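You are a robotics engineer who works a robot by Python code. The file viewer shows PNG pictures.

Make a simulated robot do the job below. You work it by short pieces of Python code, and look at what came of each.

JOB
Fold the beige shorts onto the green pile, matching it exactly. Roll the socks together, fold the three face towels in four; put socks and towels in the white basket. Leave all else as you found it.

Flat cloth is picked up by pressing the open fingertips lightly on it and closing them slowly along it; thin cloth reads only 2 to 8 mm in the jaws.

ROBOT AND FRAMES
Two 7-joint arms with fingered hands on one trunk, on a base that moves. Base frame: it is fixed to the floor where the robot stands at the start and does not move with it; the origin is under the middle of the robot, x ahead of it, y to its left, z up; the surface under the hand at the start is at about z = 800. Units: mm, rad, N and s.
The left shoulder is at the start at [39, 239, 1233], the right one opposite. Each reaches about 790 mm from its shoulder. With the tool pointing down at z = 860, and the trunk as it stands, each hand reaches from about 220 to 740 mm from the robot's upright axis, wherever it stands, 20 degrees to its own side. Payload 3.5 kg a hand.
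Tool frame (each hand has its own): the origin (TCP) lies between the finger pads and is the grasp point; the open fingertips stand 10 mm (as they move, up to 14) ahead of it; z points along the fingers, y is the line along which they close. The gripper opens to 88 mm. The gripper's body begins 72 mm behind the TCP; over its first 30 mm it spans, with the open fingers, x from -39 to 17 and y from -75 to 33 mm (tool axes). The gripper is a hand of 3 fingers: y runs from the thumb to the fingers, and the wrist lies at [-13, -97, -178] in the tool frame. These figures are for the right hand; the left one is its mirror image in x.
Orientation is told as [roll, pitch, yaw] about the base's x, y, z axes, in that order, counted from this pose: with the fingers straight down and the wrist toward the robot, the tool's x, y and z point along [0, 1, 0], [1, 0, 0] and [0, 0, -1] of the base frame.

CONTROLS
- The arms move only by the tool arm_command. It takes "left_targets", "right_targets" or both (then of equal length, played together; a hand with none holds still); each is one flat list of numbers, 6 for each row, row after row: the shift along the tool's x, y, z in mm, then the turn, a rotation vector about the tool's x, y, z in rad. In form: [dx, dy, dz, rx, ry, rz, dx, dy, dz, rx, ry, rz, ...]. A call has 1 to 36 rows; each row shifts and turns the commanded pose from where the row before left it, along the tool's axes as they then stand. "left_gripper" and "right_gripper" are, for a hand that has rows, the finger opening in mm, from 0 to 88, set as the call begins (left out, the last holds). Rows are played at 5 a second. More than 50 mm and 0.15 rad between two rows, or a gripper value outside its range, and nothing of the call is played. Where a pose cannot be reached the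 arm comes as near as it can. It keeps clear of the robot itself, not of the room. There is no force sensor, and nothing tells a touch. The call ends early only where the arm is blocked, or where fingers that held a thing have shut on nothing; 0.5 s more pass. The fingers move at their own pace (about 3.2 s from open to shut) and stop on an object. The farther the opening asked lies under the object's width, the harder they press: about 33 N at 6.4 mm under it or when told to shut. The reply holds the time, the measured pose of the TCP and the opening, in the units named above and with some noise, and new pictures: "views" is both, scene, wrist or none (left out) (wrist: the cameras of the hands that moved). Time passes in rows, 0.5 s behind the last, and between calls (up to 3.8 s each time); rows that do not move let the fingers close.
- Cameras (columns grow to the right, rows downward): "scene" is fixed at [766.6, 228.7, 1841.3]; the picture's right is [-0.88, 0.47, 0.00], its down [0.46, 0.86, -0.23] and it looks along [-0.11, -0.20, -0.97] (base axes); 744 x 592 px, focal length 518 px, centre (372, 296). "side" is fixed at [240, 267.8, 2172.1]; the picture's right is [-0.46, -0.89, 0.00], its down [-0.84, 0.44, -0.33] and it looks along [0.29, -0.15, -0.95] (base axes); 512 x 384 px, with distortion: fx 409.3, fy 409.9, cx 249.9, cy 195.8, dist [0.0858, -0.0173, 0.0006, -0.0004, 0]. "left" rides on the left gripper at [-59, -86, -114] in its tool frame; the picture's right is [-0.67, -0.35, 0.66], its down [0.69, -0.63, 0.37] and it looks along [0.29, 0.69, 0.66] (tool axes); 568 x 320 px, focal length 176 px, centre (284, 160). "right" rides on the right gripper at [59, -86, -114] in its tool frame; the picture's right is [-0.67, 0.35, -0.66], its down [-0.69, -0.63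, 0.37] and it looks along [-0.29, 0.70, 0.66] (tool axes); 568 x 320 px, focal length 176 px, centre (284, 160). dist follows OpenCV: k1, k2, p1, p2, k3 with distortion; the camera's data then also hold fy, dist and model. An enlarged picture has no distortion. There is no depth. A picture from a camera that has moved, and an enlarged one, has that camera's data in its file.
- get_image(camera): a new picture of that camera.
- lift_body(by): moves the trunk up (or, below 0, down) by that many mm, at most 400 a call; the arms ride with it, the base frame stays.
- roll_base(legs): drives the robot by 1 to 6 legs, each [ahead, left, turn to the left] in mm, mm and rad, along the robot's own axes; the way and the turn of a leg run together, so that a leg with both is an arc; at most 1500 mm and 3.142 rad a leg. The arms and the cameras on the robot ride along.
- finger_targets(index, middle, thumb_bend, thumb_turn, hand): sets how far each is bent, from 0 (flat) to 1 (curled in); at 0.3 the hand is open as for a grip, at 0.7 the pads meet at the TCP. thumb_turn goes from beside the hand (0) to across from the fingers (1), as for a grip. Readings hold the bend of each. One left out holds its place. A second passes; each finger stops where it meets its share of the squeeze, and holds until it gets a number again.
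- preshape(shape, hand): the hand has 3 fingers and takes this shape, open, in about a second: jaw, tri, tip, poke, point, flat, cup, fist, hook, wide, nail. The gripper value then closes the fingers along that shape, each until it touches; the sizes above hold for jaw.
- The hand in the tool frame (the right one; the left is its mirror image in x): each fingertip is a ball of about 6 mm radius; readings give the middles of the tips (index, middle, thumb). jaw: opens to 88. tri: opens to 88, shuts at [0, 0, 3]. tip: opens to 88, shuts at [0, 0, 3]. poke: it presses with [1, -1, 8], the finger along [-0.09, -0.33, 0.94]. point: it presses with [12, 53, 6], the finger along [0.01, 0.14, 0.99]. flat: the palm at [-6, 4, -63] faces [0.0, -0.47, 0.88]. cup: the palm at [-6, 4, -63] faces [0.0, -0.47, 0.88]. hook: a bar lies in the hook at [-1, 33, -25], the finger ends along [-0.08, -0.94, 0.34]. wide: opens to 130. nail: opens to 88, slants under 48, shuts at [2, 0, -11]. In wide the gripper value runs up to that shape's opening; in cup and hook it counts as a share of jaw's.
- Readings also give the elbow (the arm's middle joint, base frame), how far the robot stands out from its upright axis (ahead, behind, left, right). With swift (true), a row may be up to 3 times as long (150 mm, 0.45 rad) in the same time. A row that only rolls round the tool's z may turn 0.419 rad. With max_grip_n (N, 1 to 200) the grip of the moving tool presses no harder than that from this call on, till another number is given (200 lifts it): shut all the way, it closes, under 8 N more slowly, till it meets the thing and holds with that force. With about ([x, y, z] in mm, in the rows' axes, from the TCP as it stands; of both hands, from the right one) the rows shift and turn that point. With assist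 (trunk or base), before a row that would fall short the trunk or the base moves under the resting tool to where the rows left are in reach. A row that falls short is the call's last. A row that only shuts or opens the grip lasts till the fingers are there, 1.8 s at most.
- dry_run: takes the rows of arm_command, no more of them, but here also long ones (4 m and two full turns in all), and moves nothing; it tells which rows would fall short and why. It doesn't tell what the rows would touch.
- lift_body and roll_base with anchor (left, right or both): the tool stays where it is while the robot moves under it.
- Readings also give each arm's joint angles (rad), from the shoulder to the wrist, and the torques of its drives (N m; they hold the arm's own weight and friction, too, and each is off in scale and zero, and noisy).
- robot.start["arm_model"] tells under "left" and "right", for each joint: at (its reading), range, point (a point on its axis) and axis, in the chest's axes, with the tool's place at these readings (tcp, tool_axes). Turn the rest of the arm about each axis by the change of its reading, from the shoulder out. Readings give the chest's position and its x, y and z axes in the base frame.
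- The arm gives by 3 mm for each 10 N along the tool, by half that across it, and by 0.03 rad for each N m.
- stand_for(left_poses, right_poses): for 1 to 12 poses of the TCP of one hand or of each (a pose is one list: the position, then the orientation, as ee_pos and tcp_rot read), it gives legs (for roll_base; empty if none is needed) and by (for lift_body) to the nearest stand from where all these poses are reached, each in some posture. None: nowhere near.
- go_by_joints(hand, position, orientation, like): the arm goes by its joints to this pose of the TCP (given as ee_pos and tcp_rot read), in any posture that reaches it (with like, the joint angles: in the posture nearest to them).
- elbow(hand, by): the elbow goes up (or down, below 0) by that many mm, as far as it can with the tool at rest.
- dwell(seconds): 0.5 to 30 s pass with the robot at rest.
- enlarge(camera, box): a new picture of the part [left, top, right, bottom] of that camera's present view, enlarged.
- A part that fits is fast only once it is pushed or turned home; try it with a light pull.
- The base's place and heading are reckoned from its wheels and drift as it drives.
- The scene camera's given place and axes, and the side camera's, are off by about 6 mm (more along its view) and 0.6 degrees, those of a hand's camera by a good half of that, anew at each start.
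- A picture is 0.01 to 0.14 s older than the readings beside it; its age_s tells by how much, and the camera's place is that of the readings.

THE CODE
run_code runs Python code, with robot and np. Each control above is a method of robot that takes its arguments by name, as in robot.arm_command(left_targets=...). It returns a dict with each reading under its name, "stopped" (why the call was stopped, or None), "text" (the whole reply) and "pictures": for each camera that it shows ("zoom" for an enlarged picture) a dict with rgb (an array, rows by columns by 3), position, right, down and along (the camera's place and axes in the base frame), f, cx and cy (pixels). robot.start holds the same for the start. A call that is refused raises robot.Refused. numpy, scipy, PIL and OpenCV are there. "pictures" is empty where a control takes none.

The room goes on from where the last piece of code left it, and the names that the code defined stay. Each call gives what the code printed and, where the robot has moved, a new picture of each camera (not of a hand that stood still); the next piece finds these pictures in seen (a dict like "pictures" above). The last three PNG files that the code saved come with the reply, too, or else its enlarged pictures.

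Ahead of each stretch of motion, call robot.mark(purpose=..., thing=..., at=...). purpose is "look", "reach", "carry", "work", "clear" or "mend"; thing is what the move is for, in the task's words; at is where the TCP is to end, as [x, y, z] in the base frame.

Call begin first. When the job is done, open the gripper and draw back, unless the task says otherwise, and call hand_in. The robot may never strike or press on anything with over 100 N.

Request:
begin()

```text
The code runs in /workdir/runs/start0.
time_s: 0.0
left_ee_pos: [515.2, 189.1, 1000.1]
left_tcp_rot: [0.002, 0.002, 0.0]
left_grip_width: 87.7
left_shape: jaw
left_bend: [0.3, 0.3, 0.3, 0.97]
left_fingertips: [[-4.3, 48.6, 2.3], [8.8, 49.7, 3.4], [1.1, -49.8, 1.5]]
left_joint angles: [0.585, 0.009, 0.072, 1.927, 0.742, -2.232, 0.871]
left_joint torques: [11.14, 0.06, 0.39, 3.45, -0.09, 0.3, -0.14]
left_elbow: [208.0, 225.0, 983.0]
right_ee_pos: [401.7, -192.9, 1014.0]
right_tcp_rot: [0.0, 0.004, -0.002]
right_grip_width: 87.7
right_shape: jaw
right_bend: [0.3, 0.3, 0.3, 0.97]
right_fingertips: [[5.4, 48.9, 1.9], [-9.0, 50.5, 2.4], [-0.5, -50.4, 1.2]]
right_joint angles: [0.442, 0.513, -0.269, 2.382, 1.384, -2.548, 1.698]
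right_joint torques: [5.8, 2.01, 2.85, 2.67, -0.11, -0.02, 0.26]
right_elbow: [174.0, -369.0, 996.0]
trunk travel left (down, up): [-308.0, 147.0]
robot x, y, heading: [0.8, 0.9, -0.004]
stands out: [580.0, 230.0, 300.0, 440.0]
chest position: [-9.5, -0.5, 1232.1]
chest axes: [[0.9981, 0.0, -0.061], [0.0, 1.0, 0.0004], [0.061, -0.0004, 0.9981]]
at 0 s; pictures: scene, right, left, side
```

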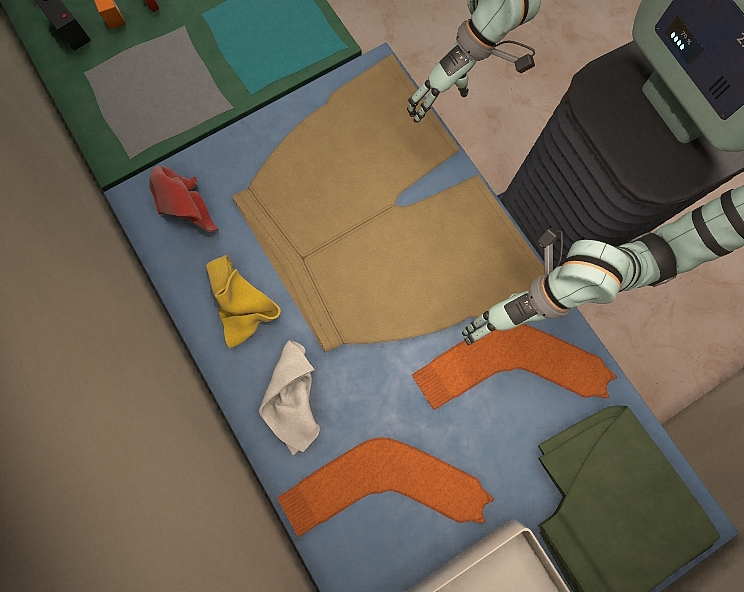

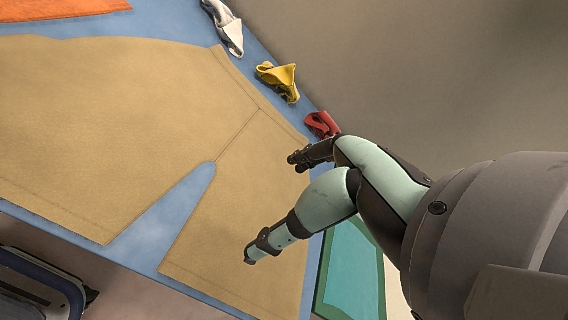

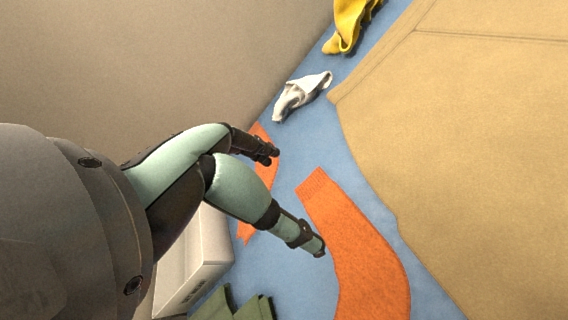

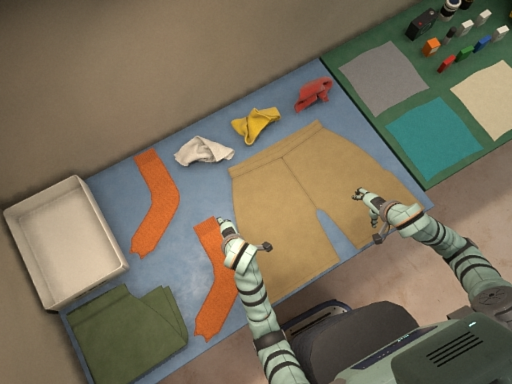

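```python
import numpy as np, cv2
from PIL import Image
S=robot.start
print(S.keys())
for k,v in S['pictures'].items():
    print(k,{a:(b if a!='rgb' else b.shape) for a,b in v.items()})
print(S['arm_model'])
def proj(cam,P):
    P=np.asarray(P,float); d=P-np.array(cam['position'])
    x=d@np.array(cam['right']); y=d@np.array(cam['down']); z=d@np.array(cam['along'])
    z=np.where(z<1,np.nan,z)
    x=x/z;y=y/z
    if cam.get('dist') is not None:
        k1,k2,p1,p2,k3=cam['dist']; r2=x*x+y*y; f=1+k1*r2+k2*r2*r2+k3*r2**3
        x,y=x*f+2*p1*x*y+p2*(r2+2*x*x), y*f+p1*(r2+2*y*y)+2*p2*x*y
    return np.stack([cam['f']*x+cam['cx'],cam.get('fy',cam['f'])*y+cam['cy']],-1)
def ray(cam,u,v):
    x=(u-cam['cx'])/cam['f']; y=(v-cam['cy'])/cam.get('fy',cam['f'])
    if cam.get('dist') is not None:
        p=cv2.undistortPoints(np.array([[[x,y]]],float),np.eye(3),np.array(cam['dist'],float))[0,0]; x,y=p
    d=x*np.array(cam['right'])+y*np.array(cam['down'])+np.array(cam['along'])
    return np.array(cam['position'],float),d/np.linalg.norm(d)
def back(cam,u,v,z=800):
    o,d=ray(cam,u,v); return o+d*(z-o[2])/d[2]
def topdown(cam,xr=(200,1050),yr=(-600,1050),z=800,s=1.0,grid=100,name=None):
    # picture: up = +x, left = +y
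    xs=np.arange(xr[1],xr[0],-1/s); ys=np.arange(yr[1],yr[0],-1/s)
    X,Y=np.meshgrid(xs,ys,indexing='ij')
    uv=proj(cam,np.stack([X,Y,np.full_like(X,z)],-1)).astype(np.float32)
    uv=np.nan_to_num(uv,nan=-10)
    im=cv2.remap(np.ascontiguousarray(cam['rgb']),uv[...,0]-0.5,uv[...,1]-0.5,cv2.INTER_CUBIC)
    if grid:
        ov=im.copy()
        for x in range(int(np.ceil(xr[0]/grid))*grid,int(xr[1]),grid):
            r=int(round((xr[1]-x)*s)); cv2.line(ov,(0,r),(im.shape[1],r),(255,255,255),1)
        for y in range(int(np.ceil(yr[0]/grid))*grid,int(yr[1]),grid):
            c=int(round((yr[1]-y)*s)); cv2.line(ov,(c,0),(c,im.shape[0]),(255,255,255),1)
        im=cv2.addWeighted(ov,0.3,im,0.7,0)
        for x in range(int(np.ceil(xr[0]/grid))*grid,int(xr[1]),grid):
            r=int(round((xr[1]-x)*s)); cv2.putText(im,str(x),(2,r-2),0,0.4,(255,255,0),1)
        for y in range(int(np.ceil(yr[0]/grid))*grid,int(yr[1]),grid):
            c=int(round((yr[1]-y)*s)); cv2.putText(im,str(y),(c+2,12),0,0.4,(255,255,0),1)
    if name: Image.fromarray(im).save(name)
    return im
topdown(S['pictures']['scene'],name='td_scene.png',s=0.9)
topdown(S['pictures']['side'],name='td_side.png',s=0.9)
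```

```text
dict_keys(['stopped', 'text', 'time_s', 'left_ee_pos', 'left_tcp_rot', 'left_grip_width', 'left_shape', 'left_bend', 'left_fingertips', 'left_joint angles', 'left_joint torques', 'left_elbow', 'right_ee_pos', 'right_tcp_rot', 'right_grip_width', 'right_shape', 'right_bend', 'right_fingertips', 'right_joint angles', 'right_joint torques', 'right_elbow', 'trunk travel left (down, up)', 'robot x, y, heading', 'stands out', 'chest position', 'chest axes', 'pictures', 'arm_model'])
scene {'position': array([ 766.6,  228.7, 1841.3]), 'right': array([-0.8813,  0.4725,  0.    ]), 'down': array([ 0.46  ,  0.8581, -0.2281]), 'along': array([-0.1078, -0.2011, -0.9736]), 'f': 518.5, 'cx': 372.0, 'cy': 296.0, 'age_s': 0.074, 'rgb': (592, 744, 3)}
right {'position': array([ 316.5, -134.2, 1127.9]), 'right': array([ 0.3488, -0.6694,  0.6559]), 'down': array([-0.6316, -0.685 , -0.3632]), 'along': array([ 0.6924, -0.2876, -0.6617]), 'f': 175.9, 'cx': 284.0, 'cy': 160.0, 'age_s': 0.041, 'rgb': (320, 568, 3)}
left {'position': array([ 429. ,  131.2, 1113.3]), 'right': array([-0.3492, -0.6694, -0.6557]), 'down': array([-0.6293,  0.6861, -0.3652]), 'along': array([ 0.6943,  0.2851, -0.6608]), 'f': 175.9, 'cx': 284.0, 'cy': 160.0, 'age_s': 0.033, 'rgb': (320, 568, 3)}
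side {'position': array([ 240. ,  267.8, 2172.1]), 'right': array([-0.4623, -0.8867,  0.    ]), 'down': array([-0.838 ,  0.4369, -0.3268]), 'along': array([ 0.2898, -0.1511, -0.9451]), 'f': 409.3, 'cx': 249.9, 'cy': 195.8, 'fy': 409.9, 'dist': array([ 0.0858, -0.0173,  0.0006, -0.0004,  0.    ]), 'model': 'radial', 'age_s': 0.107, 'rgb': (384, 512, 3)}
{'left': {'at': [0.58503, 0.00803, 0.07069, 1.92667, 0.74194, -2.23175, 0.87074], 'range': [[-1.15192, 2.96706], [-0.40143, 2.56563], [-2.56563, 2.56563], [0.03491, 2.51327], [-2.86234, 2.86234], [-2.86234, 2.86234], [-3.00197, 3.00197]], 'point': [[37.3, 173.5, 1.0], [48.3, 239.9, 4.2], [96.2, 236.3, -72.3], [232.4, 225.3, -235.4], [310.5, 216.6, -180.4], [427.9, 202.4, -26.1], [463.7, 202.4, -67.9]], 'axis': [[0.0006, -0.9555, -0.2952], [0.8325, -0.163, 0.5295], [-0.5307, 0.0394, 0.8466], [-0.0997, -0.9949, -0.0161], [-0.604, 0.0734, -0.7936], [-0.8284, -0.5577, -0.0513], [-0.6503, -0.0008, 0.7597]], 'slides': [False, False, False, False, False, False, False], 'tcp': [535.6, 189.9, -197.6], 'tool_axes': [[0.0001, 1.0, 0.0011], [0.9981, -0.0002, 0.0621], [0.0621, 0.0011, -0.9981]]}, 'right': {'at': [0.44209, 0.51382, -0.26913, 2.3829, 1.38492, -2.54801, 1.69768], 'range': [[-1.15192, 2.96706], [-0.40143, 2.56563], [-2.56563, 2.56563], [0.03491, 2.51327], [-2.86234, 2.86234], [-2.86234, 2.86234], [-3.00197, 3.00197]], 'point': [[37.3, -172.5, 1.1], [45.8, -239.4, 3.0], [83.7, -281.3, -67.4], [198.0, -368.9, -224.1], [253.6, -317.5, -165.1], [314.0, -204.5, -18.9], [349.7, -204.6, -60.8]], 'axis': [[-0.0007, -0.9552, 0.2959], [-0.903, -0.1266, -0.4106], [0.4197, -0.4641, -0.78], [0.1516, -0.8115, 0.5644], [0.311, 0.5811, 0.752], [0.9783, 0.1084, 0.1767], [0.6489, -0.0018, -0.7609]], 'slides': [False, False, False, False, False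, False, False], 'tcp': [421.5, -192.2, -190.6], 'tool_axes': [[0.0015, 1.0, -0.0011], [0.9982, -0.0014, 0.0603], [0.0603, -0.0011, -0.9982]]}}
at 0 s; pictures: td_scene.png, td_side.png
```

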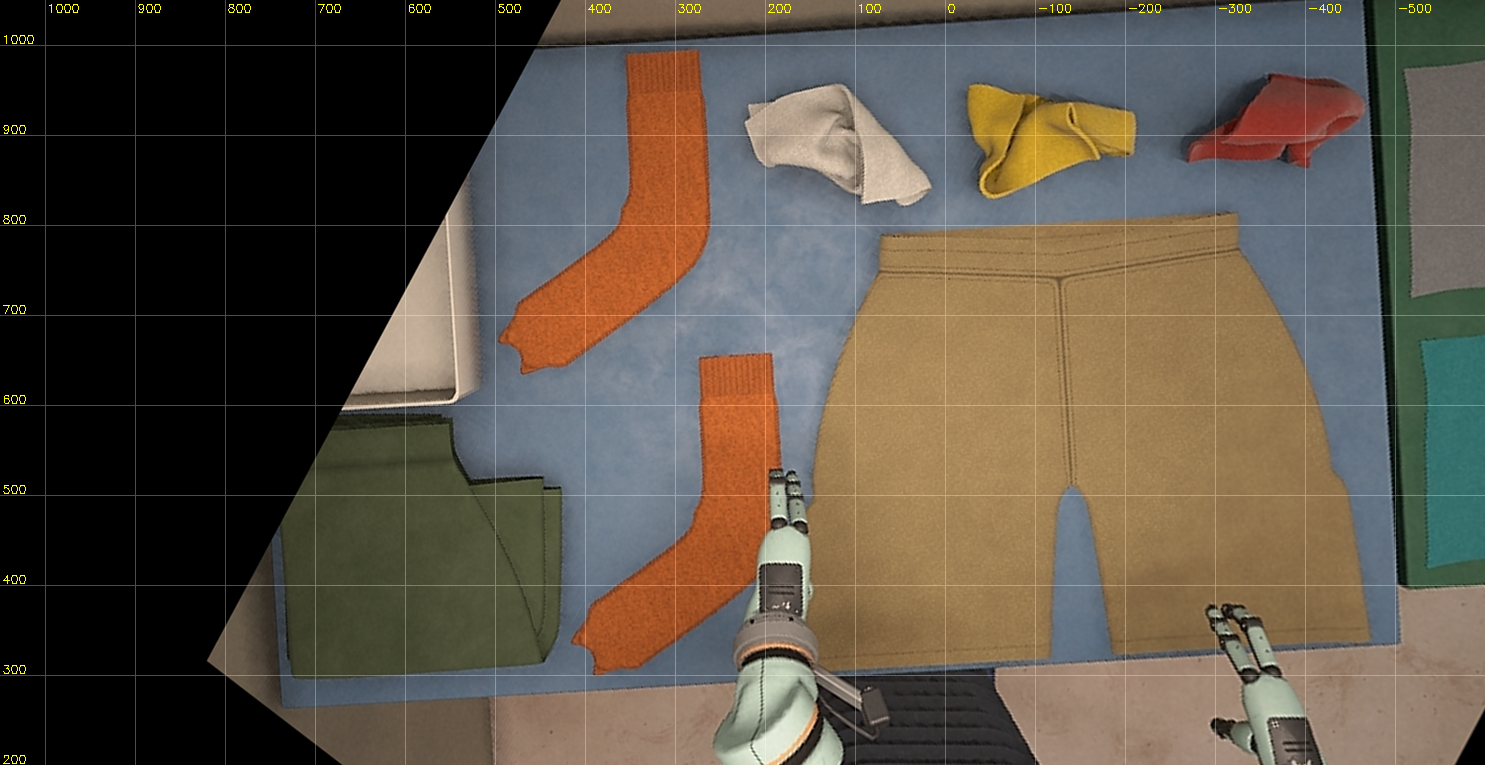

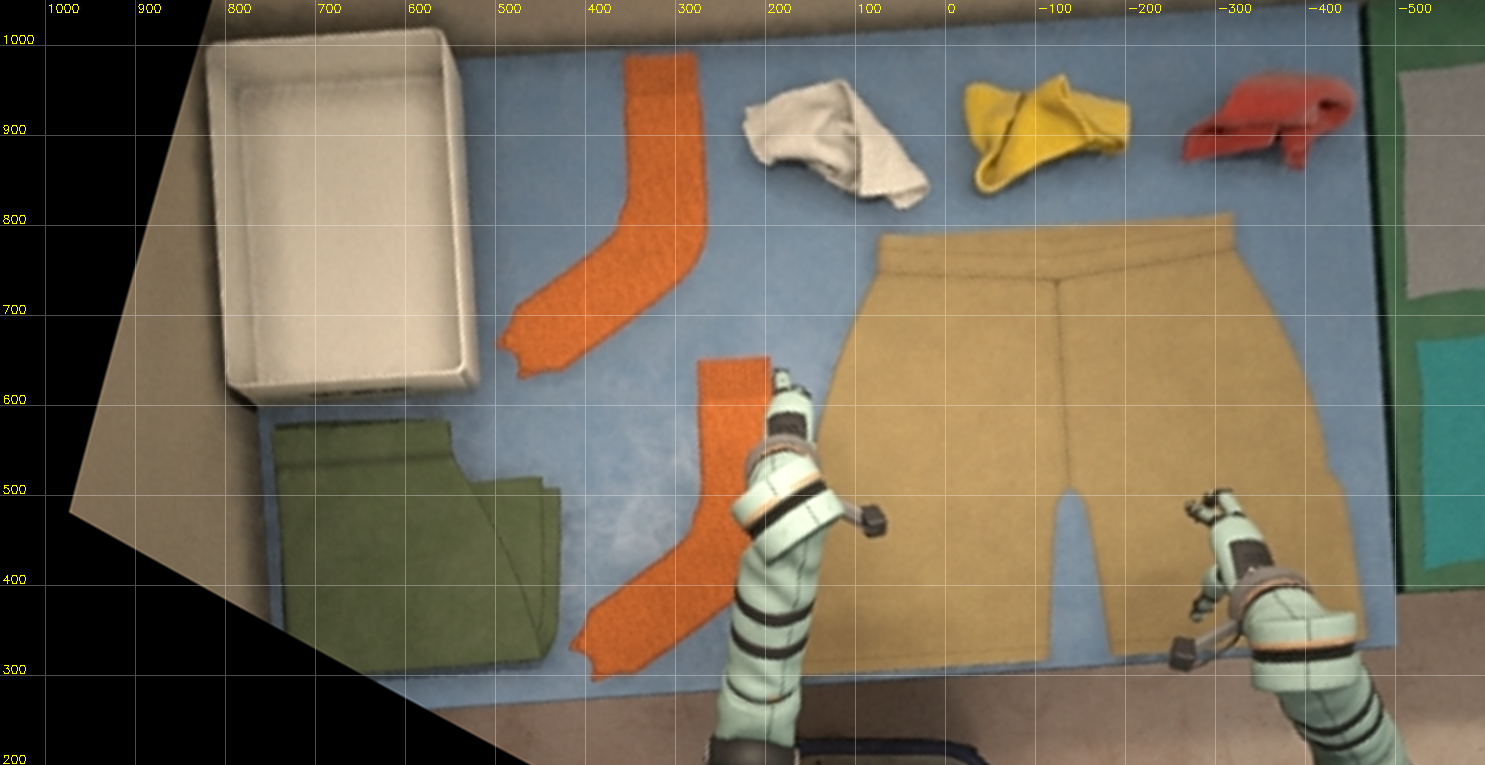

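```python
def zoom(cam,box,name=None):
    r=robot.enlarge(camera=cam,box=[int(b) for b in box]); p=r['pictures']['zoom']
    if name: Image.fromarray(p['rgb']).save(name)
    return p
z1=zoom('scene',[520,390,744,592],'z1.png')
z2=zoom('side',[55,270,205,384],'z2.png')
print({a:(b if a!='rgb' else b.shape) for a,b in z1.items()})
z3=zoom('left',[170,260,300,320],'z3.png')
```

```text
{'position': array([ 766.6,  228.7, 1841.3]), 'right': array([-0.8813,  0.4725,  0.    ]), 'down': array([ 0.46  ,  0.8581, -0.2281]), 'along': array([-0.1078, -0.2011, -0.9736]), 'f': 1519.6, 'cx': -346.2, 'cy': -275.5, 'age_s': 0.074, 'rgb': (592, 744, 3)}
at 0 s; pictures: z1.png, z2.png, z3.png
```

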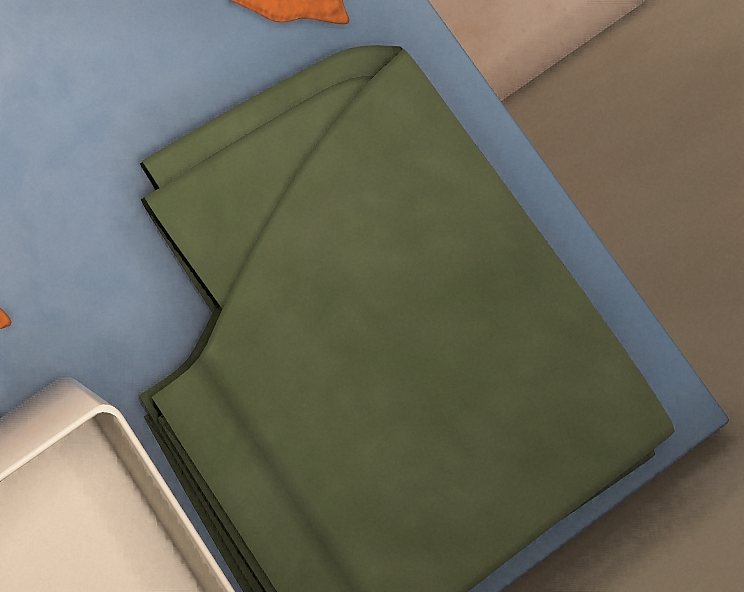

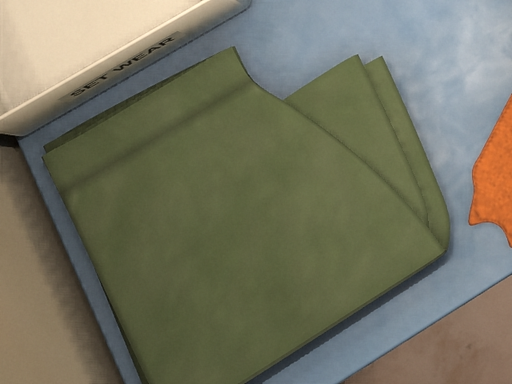

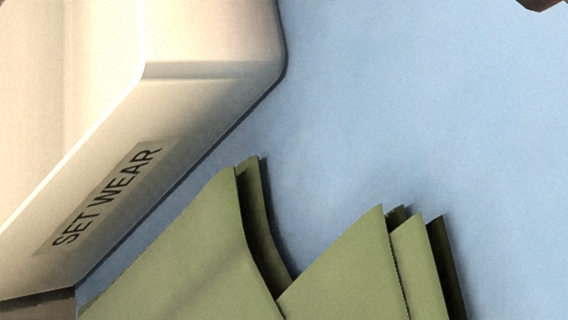

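```python
zoom('scene',[130,150,350,470],'z1.png')
zoom('scene',[40,0,380,200],'z2.png')
zoom('side',[320,0,512,200],'z3.png')
```

```text
at 0 s; pictures: z1.png, z2.png, z3.png
```

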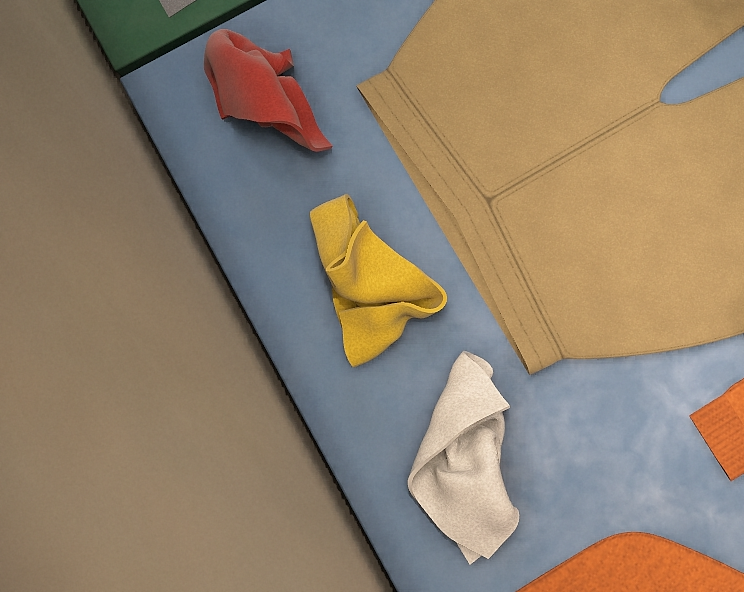

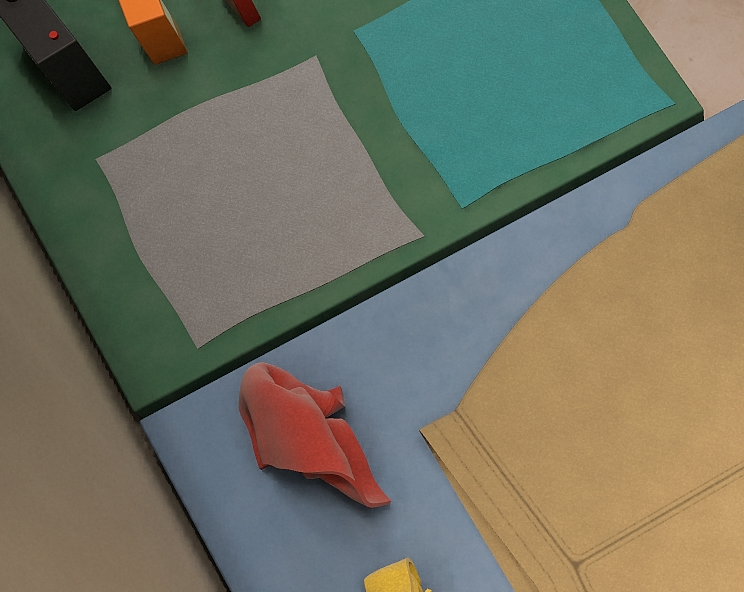

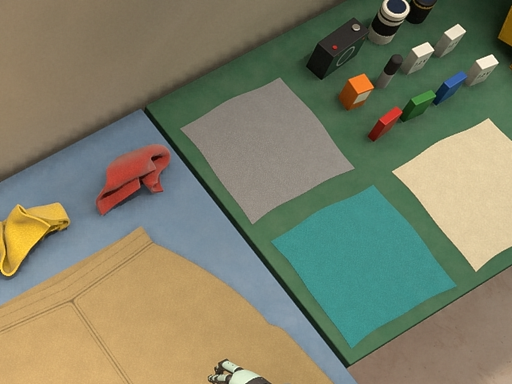

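```python
def sheet(ims,name,cols=2):
    h=max(i.shape[0] for i in ims); w=max(i.shape[1] for i in ims)
    rows=(len(ims)+cols-1)//cols
    out=np.zeros((h*rows,w*cols,3),np.uint8)
    for k,i in enumerate(ims):
        r,c=divmod(k,cols); out[r*h:r*h+i.shape[0],c*w:c*w+i.shape[1]]=i
    Image.fromarray(out).save(name)
def zoom_at(cam,P,half,camd=None):
    c=camd or (seen[cam] if 'seen' in globals() and cam in seen else S['pictures'][cam])
    uv=proj(c,P); dist=(np.array(P)-c['position'])@c['along']; hp=half*c['f']/dist
    H,W=c['rgb'].shape[:2]
    hx=hp*W/H
    box=[max(0,uv[0]-hx),max(0,uv[1]-hp),min(W,uv[0]+hx),min(H,uv[1]+hp)]
    return zoom(cam,box)
TW={'white':[890,115,810],'yellow':[900,-115,810],'red':[920,-365,810]}
Z0={}
for k,P in TW.items():
    ims=[]
    for cam in ['scene','side','left','right']:
        try:
            p=zoom_at(cam,P,130,S['pictures'][cam]); Z0[k,cam]=p; ims.append(p['rgb'])
        except Exception as e: print(k,cam,e)
    sheet(ims,f'tw_{k}.png')
```

```text
red left -19 is not a number from 0 to 320
at 0 s; pictures: tw_white.png, tw_yellow.png, tw_red.png
```

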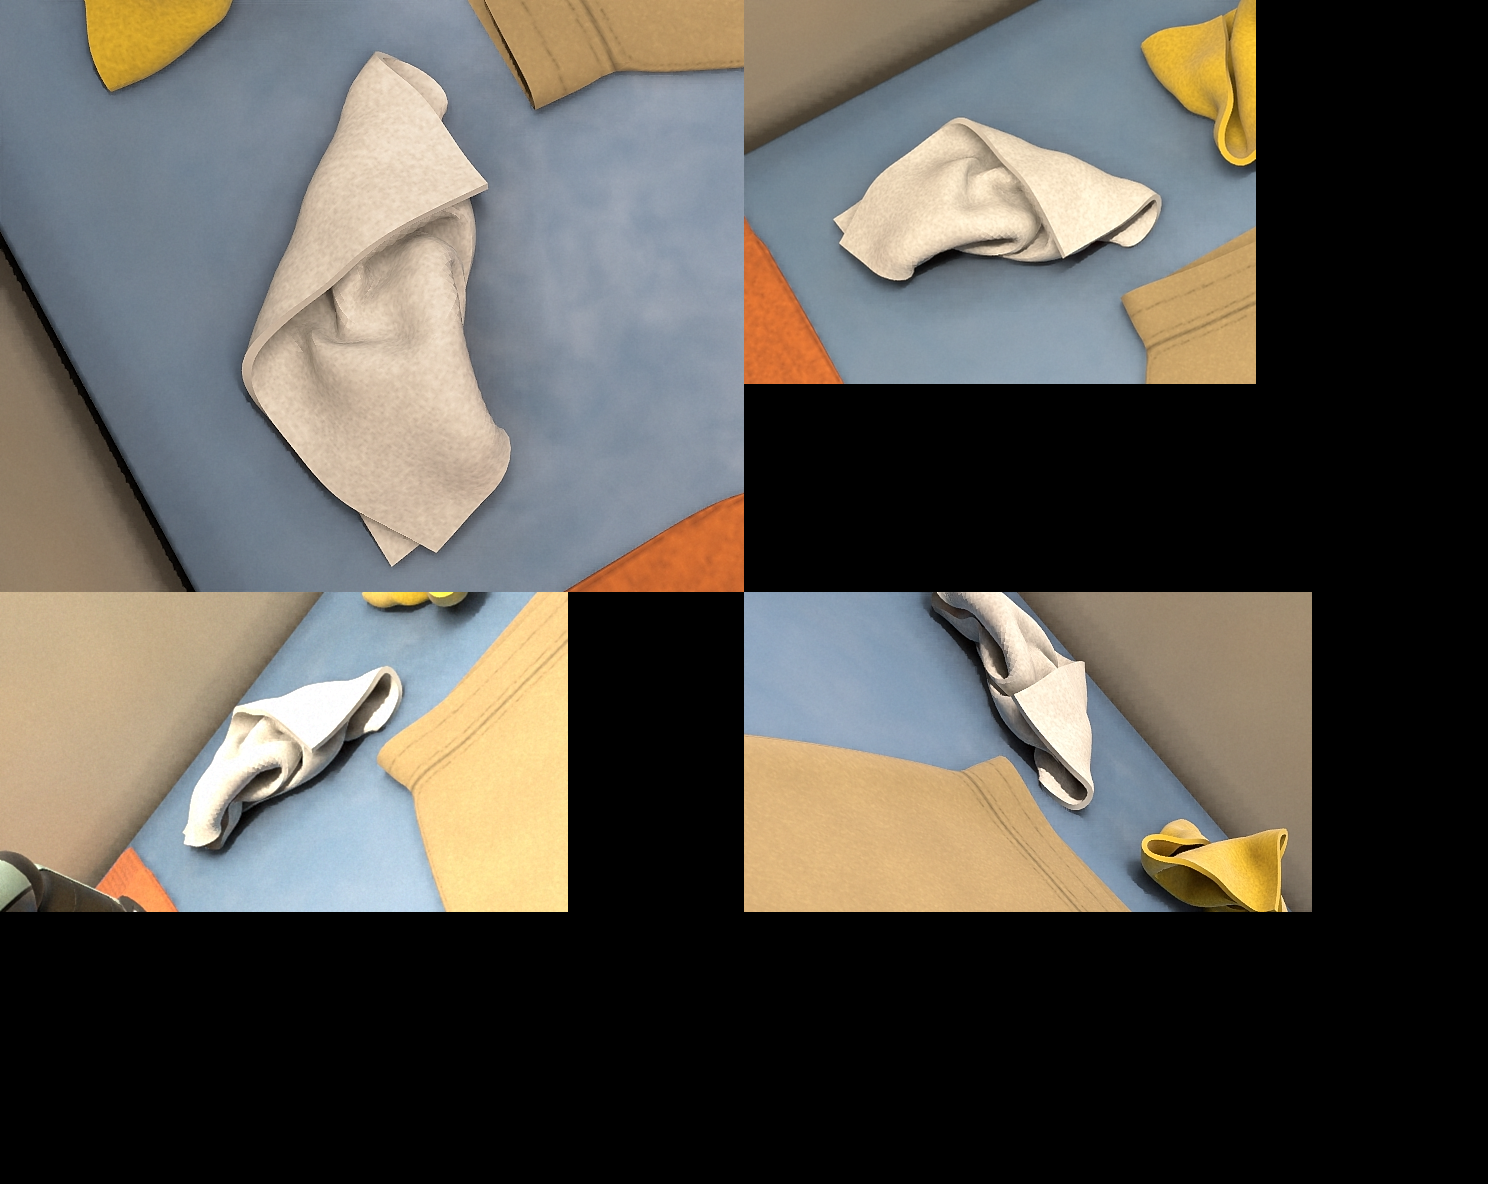

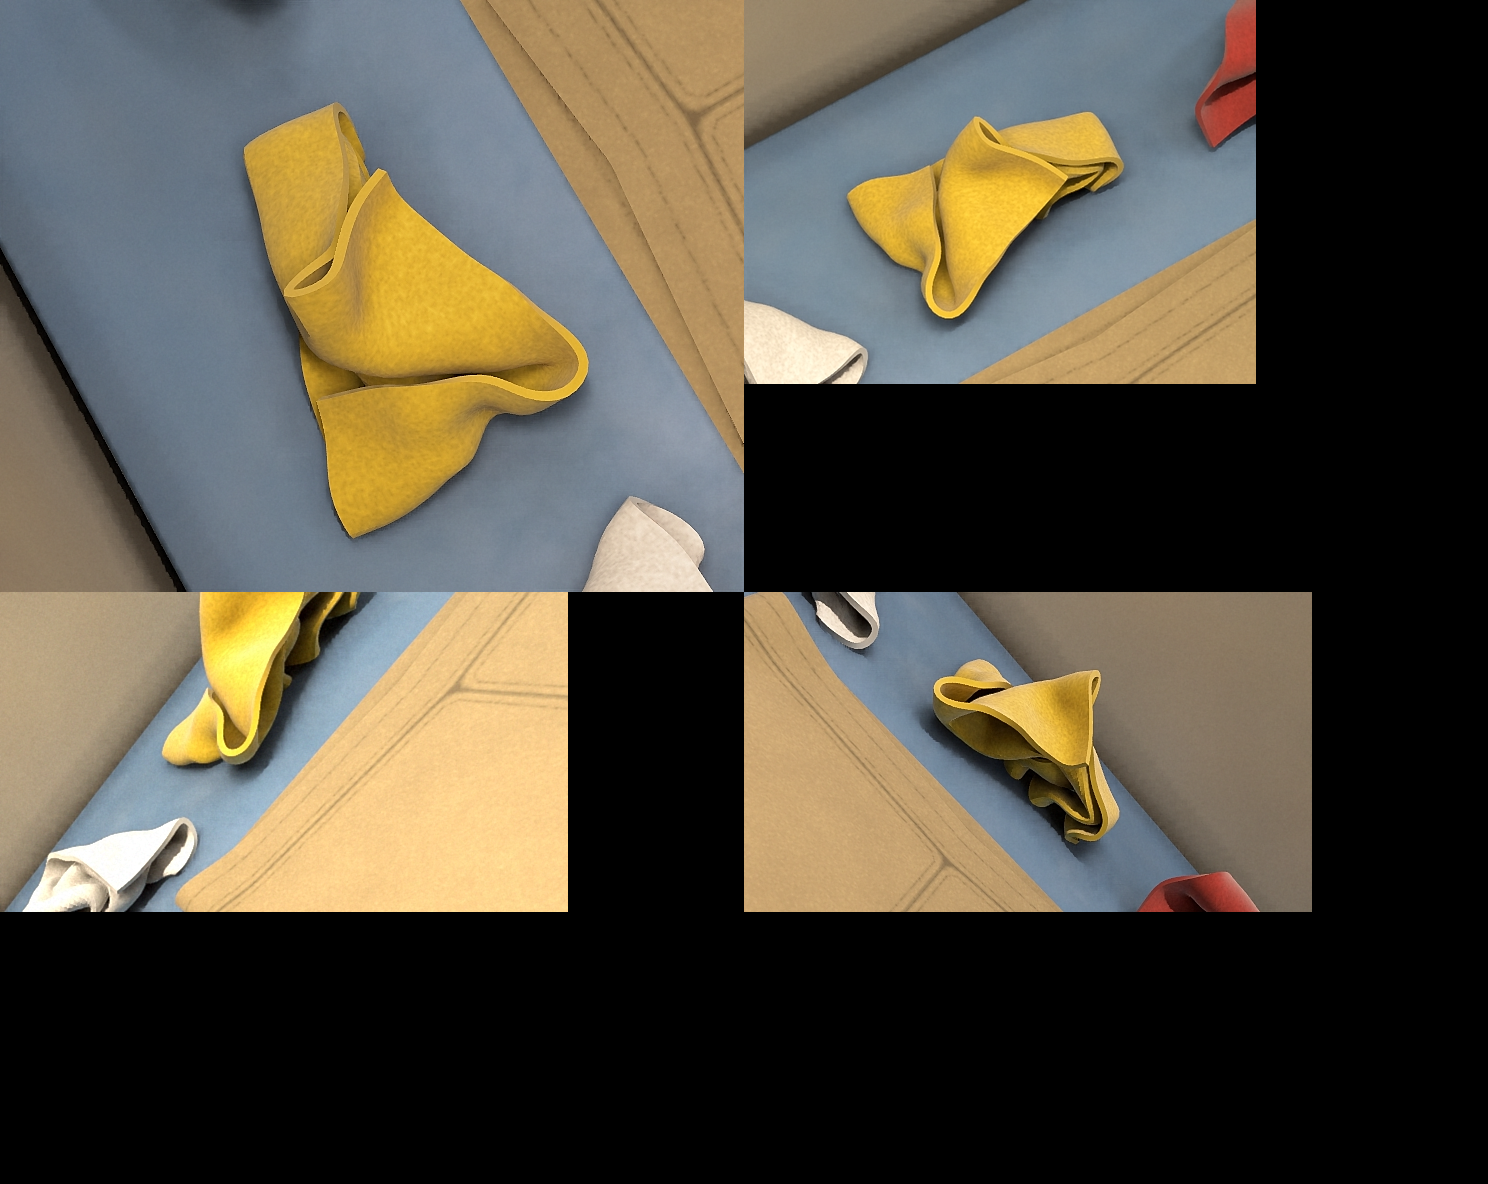

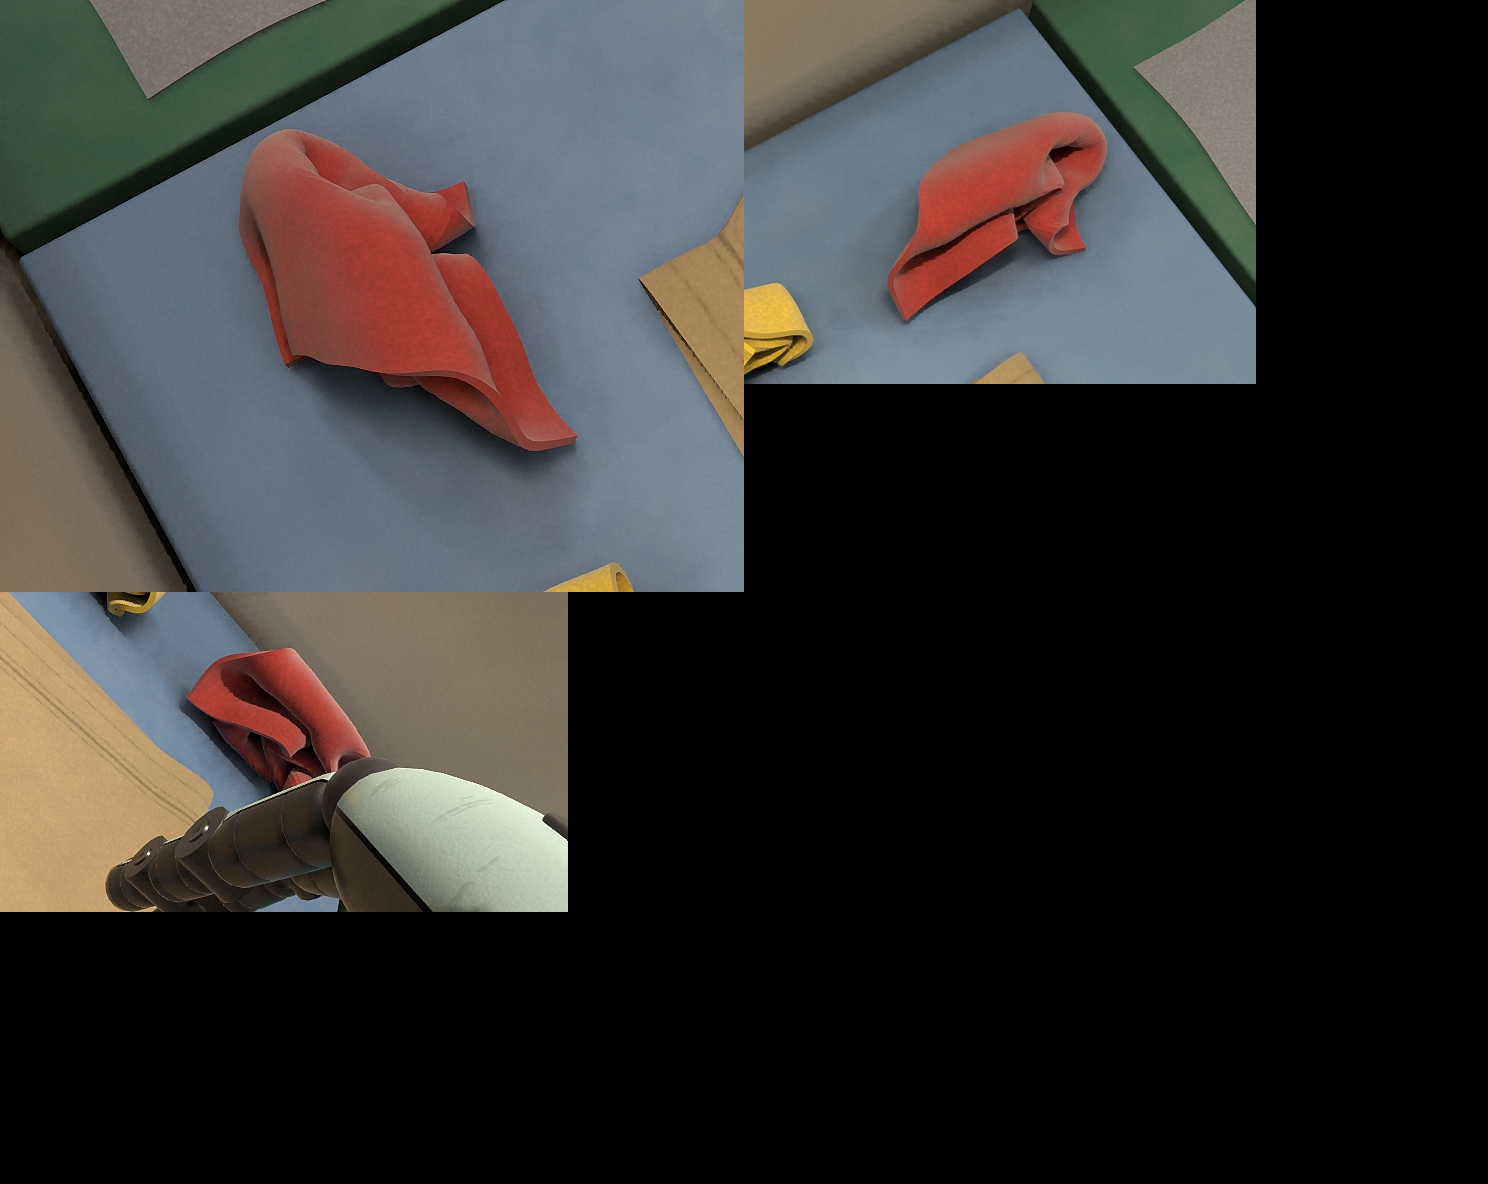

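```python
def mosaic(cam,xr,yr,z=800,s=1.5,grid=50,name=None,tile=330):
    # sharp top-down map from several zooms
    c=robot.get_image(camera=cam)['pictures'][cam]
    H,W=c['rgb'].shape[:2]
    out=topdown(c,xr,yr,z,s,grid=0)
    nx=int(np.ceil((xr[1]-xr[0])/tile)); ny=int(np.ceil((yr[1]-yr[0])/tile))
    xe=np.linspace(xr[1],xr[0],nx+1); ye=np.linspace(yr[1],yr[0],ny+1)
    for i in range(nx):
        for j in range(ny):
            Pq=np.array([[xe[i+a],ye[j+b],z] for a in(0,1) for b in (0,1)])
            uv=proj(c,Pq)
            if np.isnan(uv).any(): continue
            box=[max(0,uv[:,0].min()-3),max(0,uv[:,1].min()-3),min(W,uv[:,0].max()+3),min(H,uv[:,1].max()+3)]
            if box[2]-box[0]<10 or box[3]-box[1]<10: continue
            p=zoom(cam,box)
            im=topdown(p,xr,yr,z,s,grid=0)
            r0,r1=int((xr[1]-xe[i])*s),int((xr[1]-xe[i+1])*s)+1; c0,c1=int((yr[1]-ye[j])*s),int((yr[1]-ye[j+1])*s)+1
            sub=im[r0:r1,c0:c1]; m=sub.sum(-1)>0
            out[r0:r1,c0:c1][m]=sub[m]
    raw=out.copy()
    if grid: out=addgrid(out,xr,yr,s,grid)
    if name: Image.fromarray(out).save(name)
    return raw
def addgrid(im,xr,yr,s,grid):
    ov=im.copy()
    gx=range(int(np.ceil(xr[0]/grid))*grid,int(xr[1]),grid); gy=range(int(np.ceil(yr[0]/grid))*grid,int(yr[1]),grid)
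    for x in gx:
        r=int(round((xr[1]-x)*s)); cv2.line(ov,(0,r),(im.shape[1],r),(255,255,255),1)
    for y in gy:
        c=int(round((yr[1]-y)*s)); cv2.line(ov,(c,0),(c,im.shape[0]),(255,255,255),1)
    im=cv2.addWeighted(ov,0.25,im,0.75,0)
    for x in gx:
        r=int(round((xr[1]-x)*s)); cv2.putText(im,str(x),(2,r-2),0,0.4,(255,255,0),1)
    for y in gy:
        c=int(round((yr[1]-y)*s)); cv2.putText(im,str(y),(c+2,12),0,0.4,(255,255,0),1)
    return im
a=mosaic('scene',(230,680),(380,830),z=820,s=1.6,grid=0)
b=mosaic('side',(230,680),(380,830),z=820,s=1.6,grid=0)
sheet([addgrid(a,(230,680),(380,830),1.6,50),addgrid(b,(230,680),(380,830),1.6,50)],'pile.png')
SH0=mosaic('scene',(270,870),(-550,250),z=802,s=1.6,name='shorts.png')
zoom('scene',[480,150,744,470],'z3.png')
sc=S['pictures']['scene']
for uv in [(665,422),(744,372)]: print(back(sc,*uv,0))
for uv in [(387,43),(736,535),(104,191),(318,590),(672,590)]: print(back(sc,*uv,800))
```

```text
[-1.17397048e+02  7.19755309e+02 -2.27373675e-13]
[-463.33046265  710.81268743    0.        ]
[ 334.58546118 -503.26224398  800.        ]
[269.99618247 736.58208914 800.        ]
[1052.43193011 -466.42419513  800.        ]
[997.73235398 451.74801392 800.        ]
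[429.66045295 756.31396563 800.        ]
at 0 s; pictures: pile.png, shorts.png, z3.png
```

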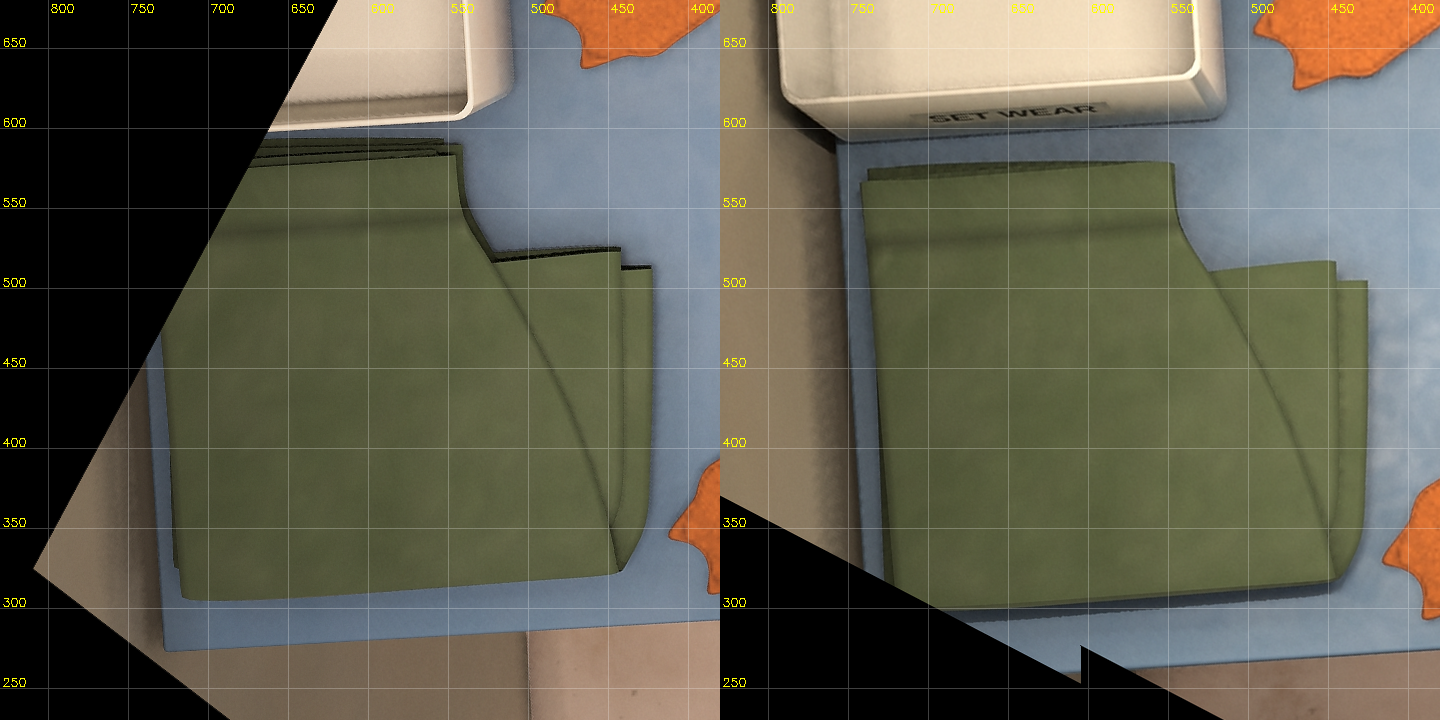

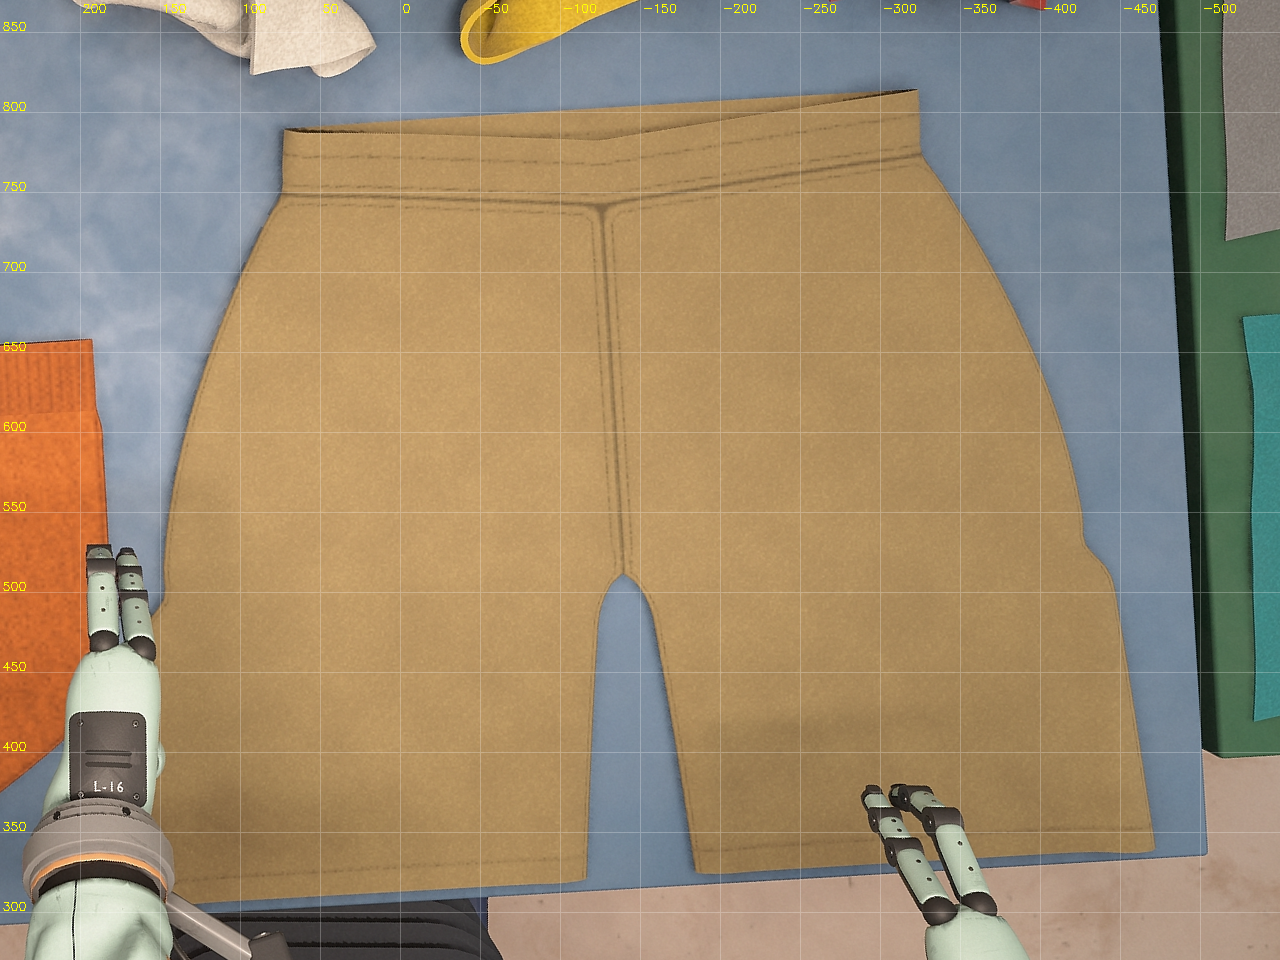

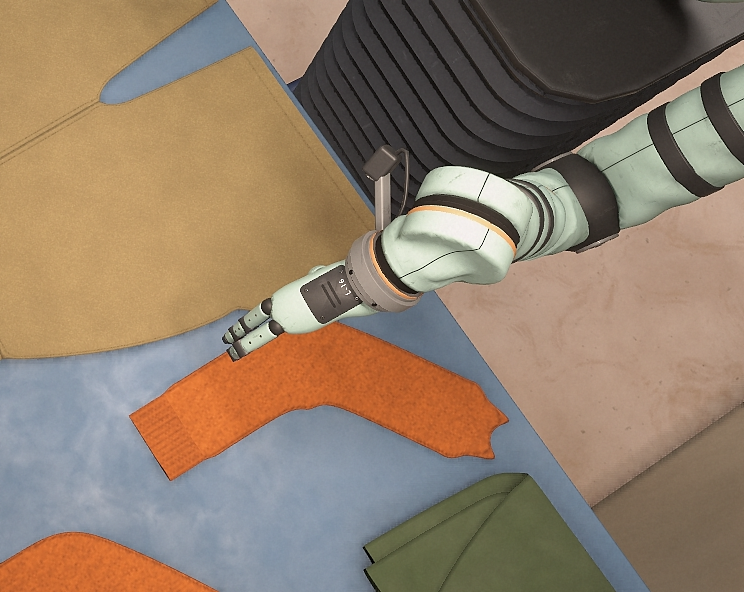

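```python
import time
pa=zoom('scene',[520,430,640,540],'z1.png')
pb=zoom('left',[205,275,285,320]); pc=zoom('scene',[580,390,680,470]); pd=zoom('scene',[640,510,744,592]); pe=zoom('side',[110,275,195,340])
sheet([pb['rgb'],pe['rgb'],pc['rgb'],pd['rgb']],'z2.png')
```

```text
at 0 s; pictures: z1.png, z2.png
```

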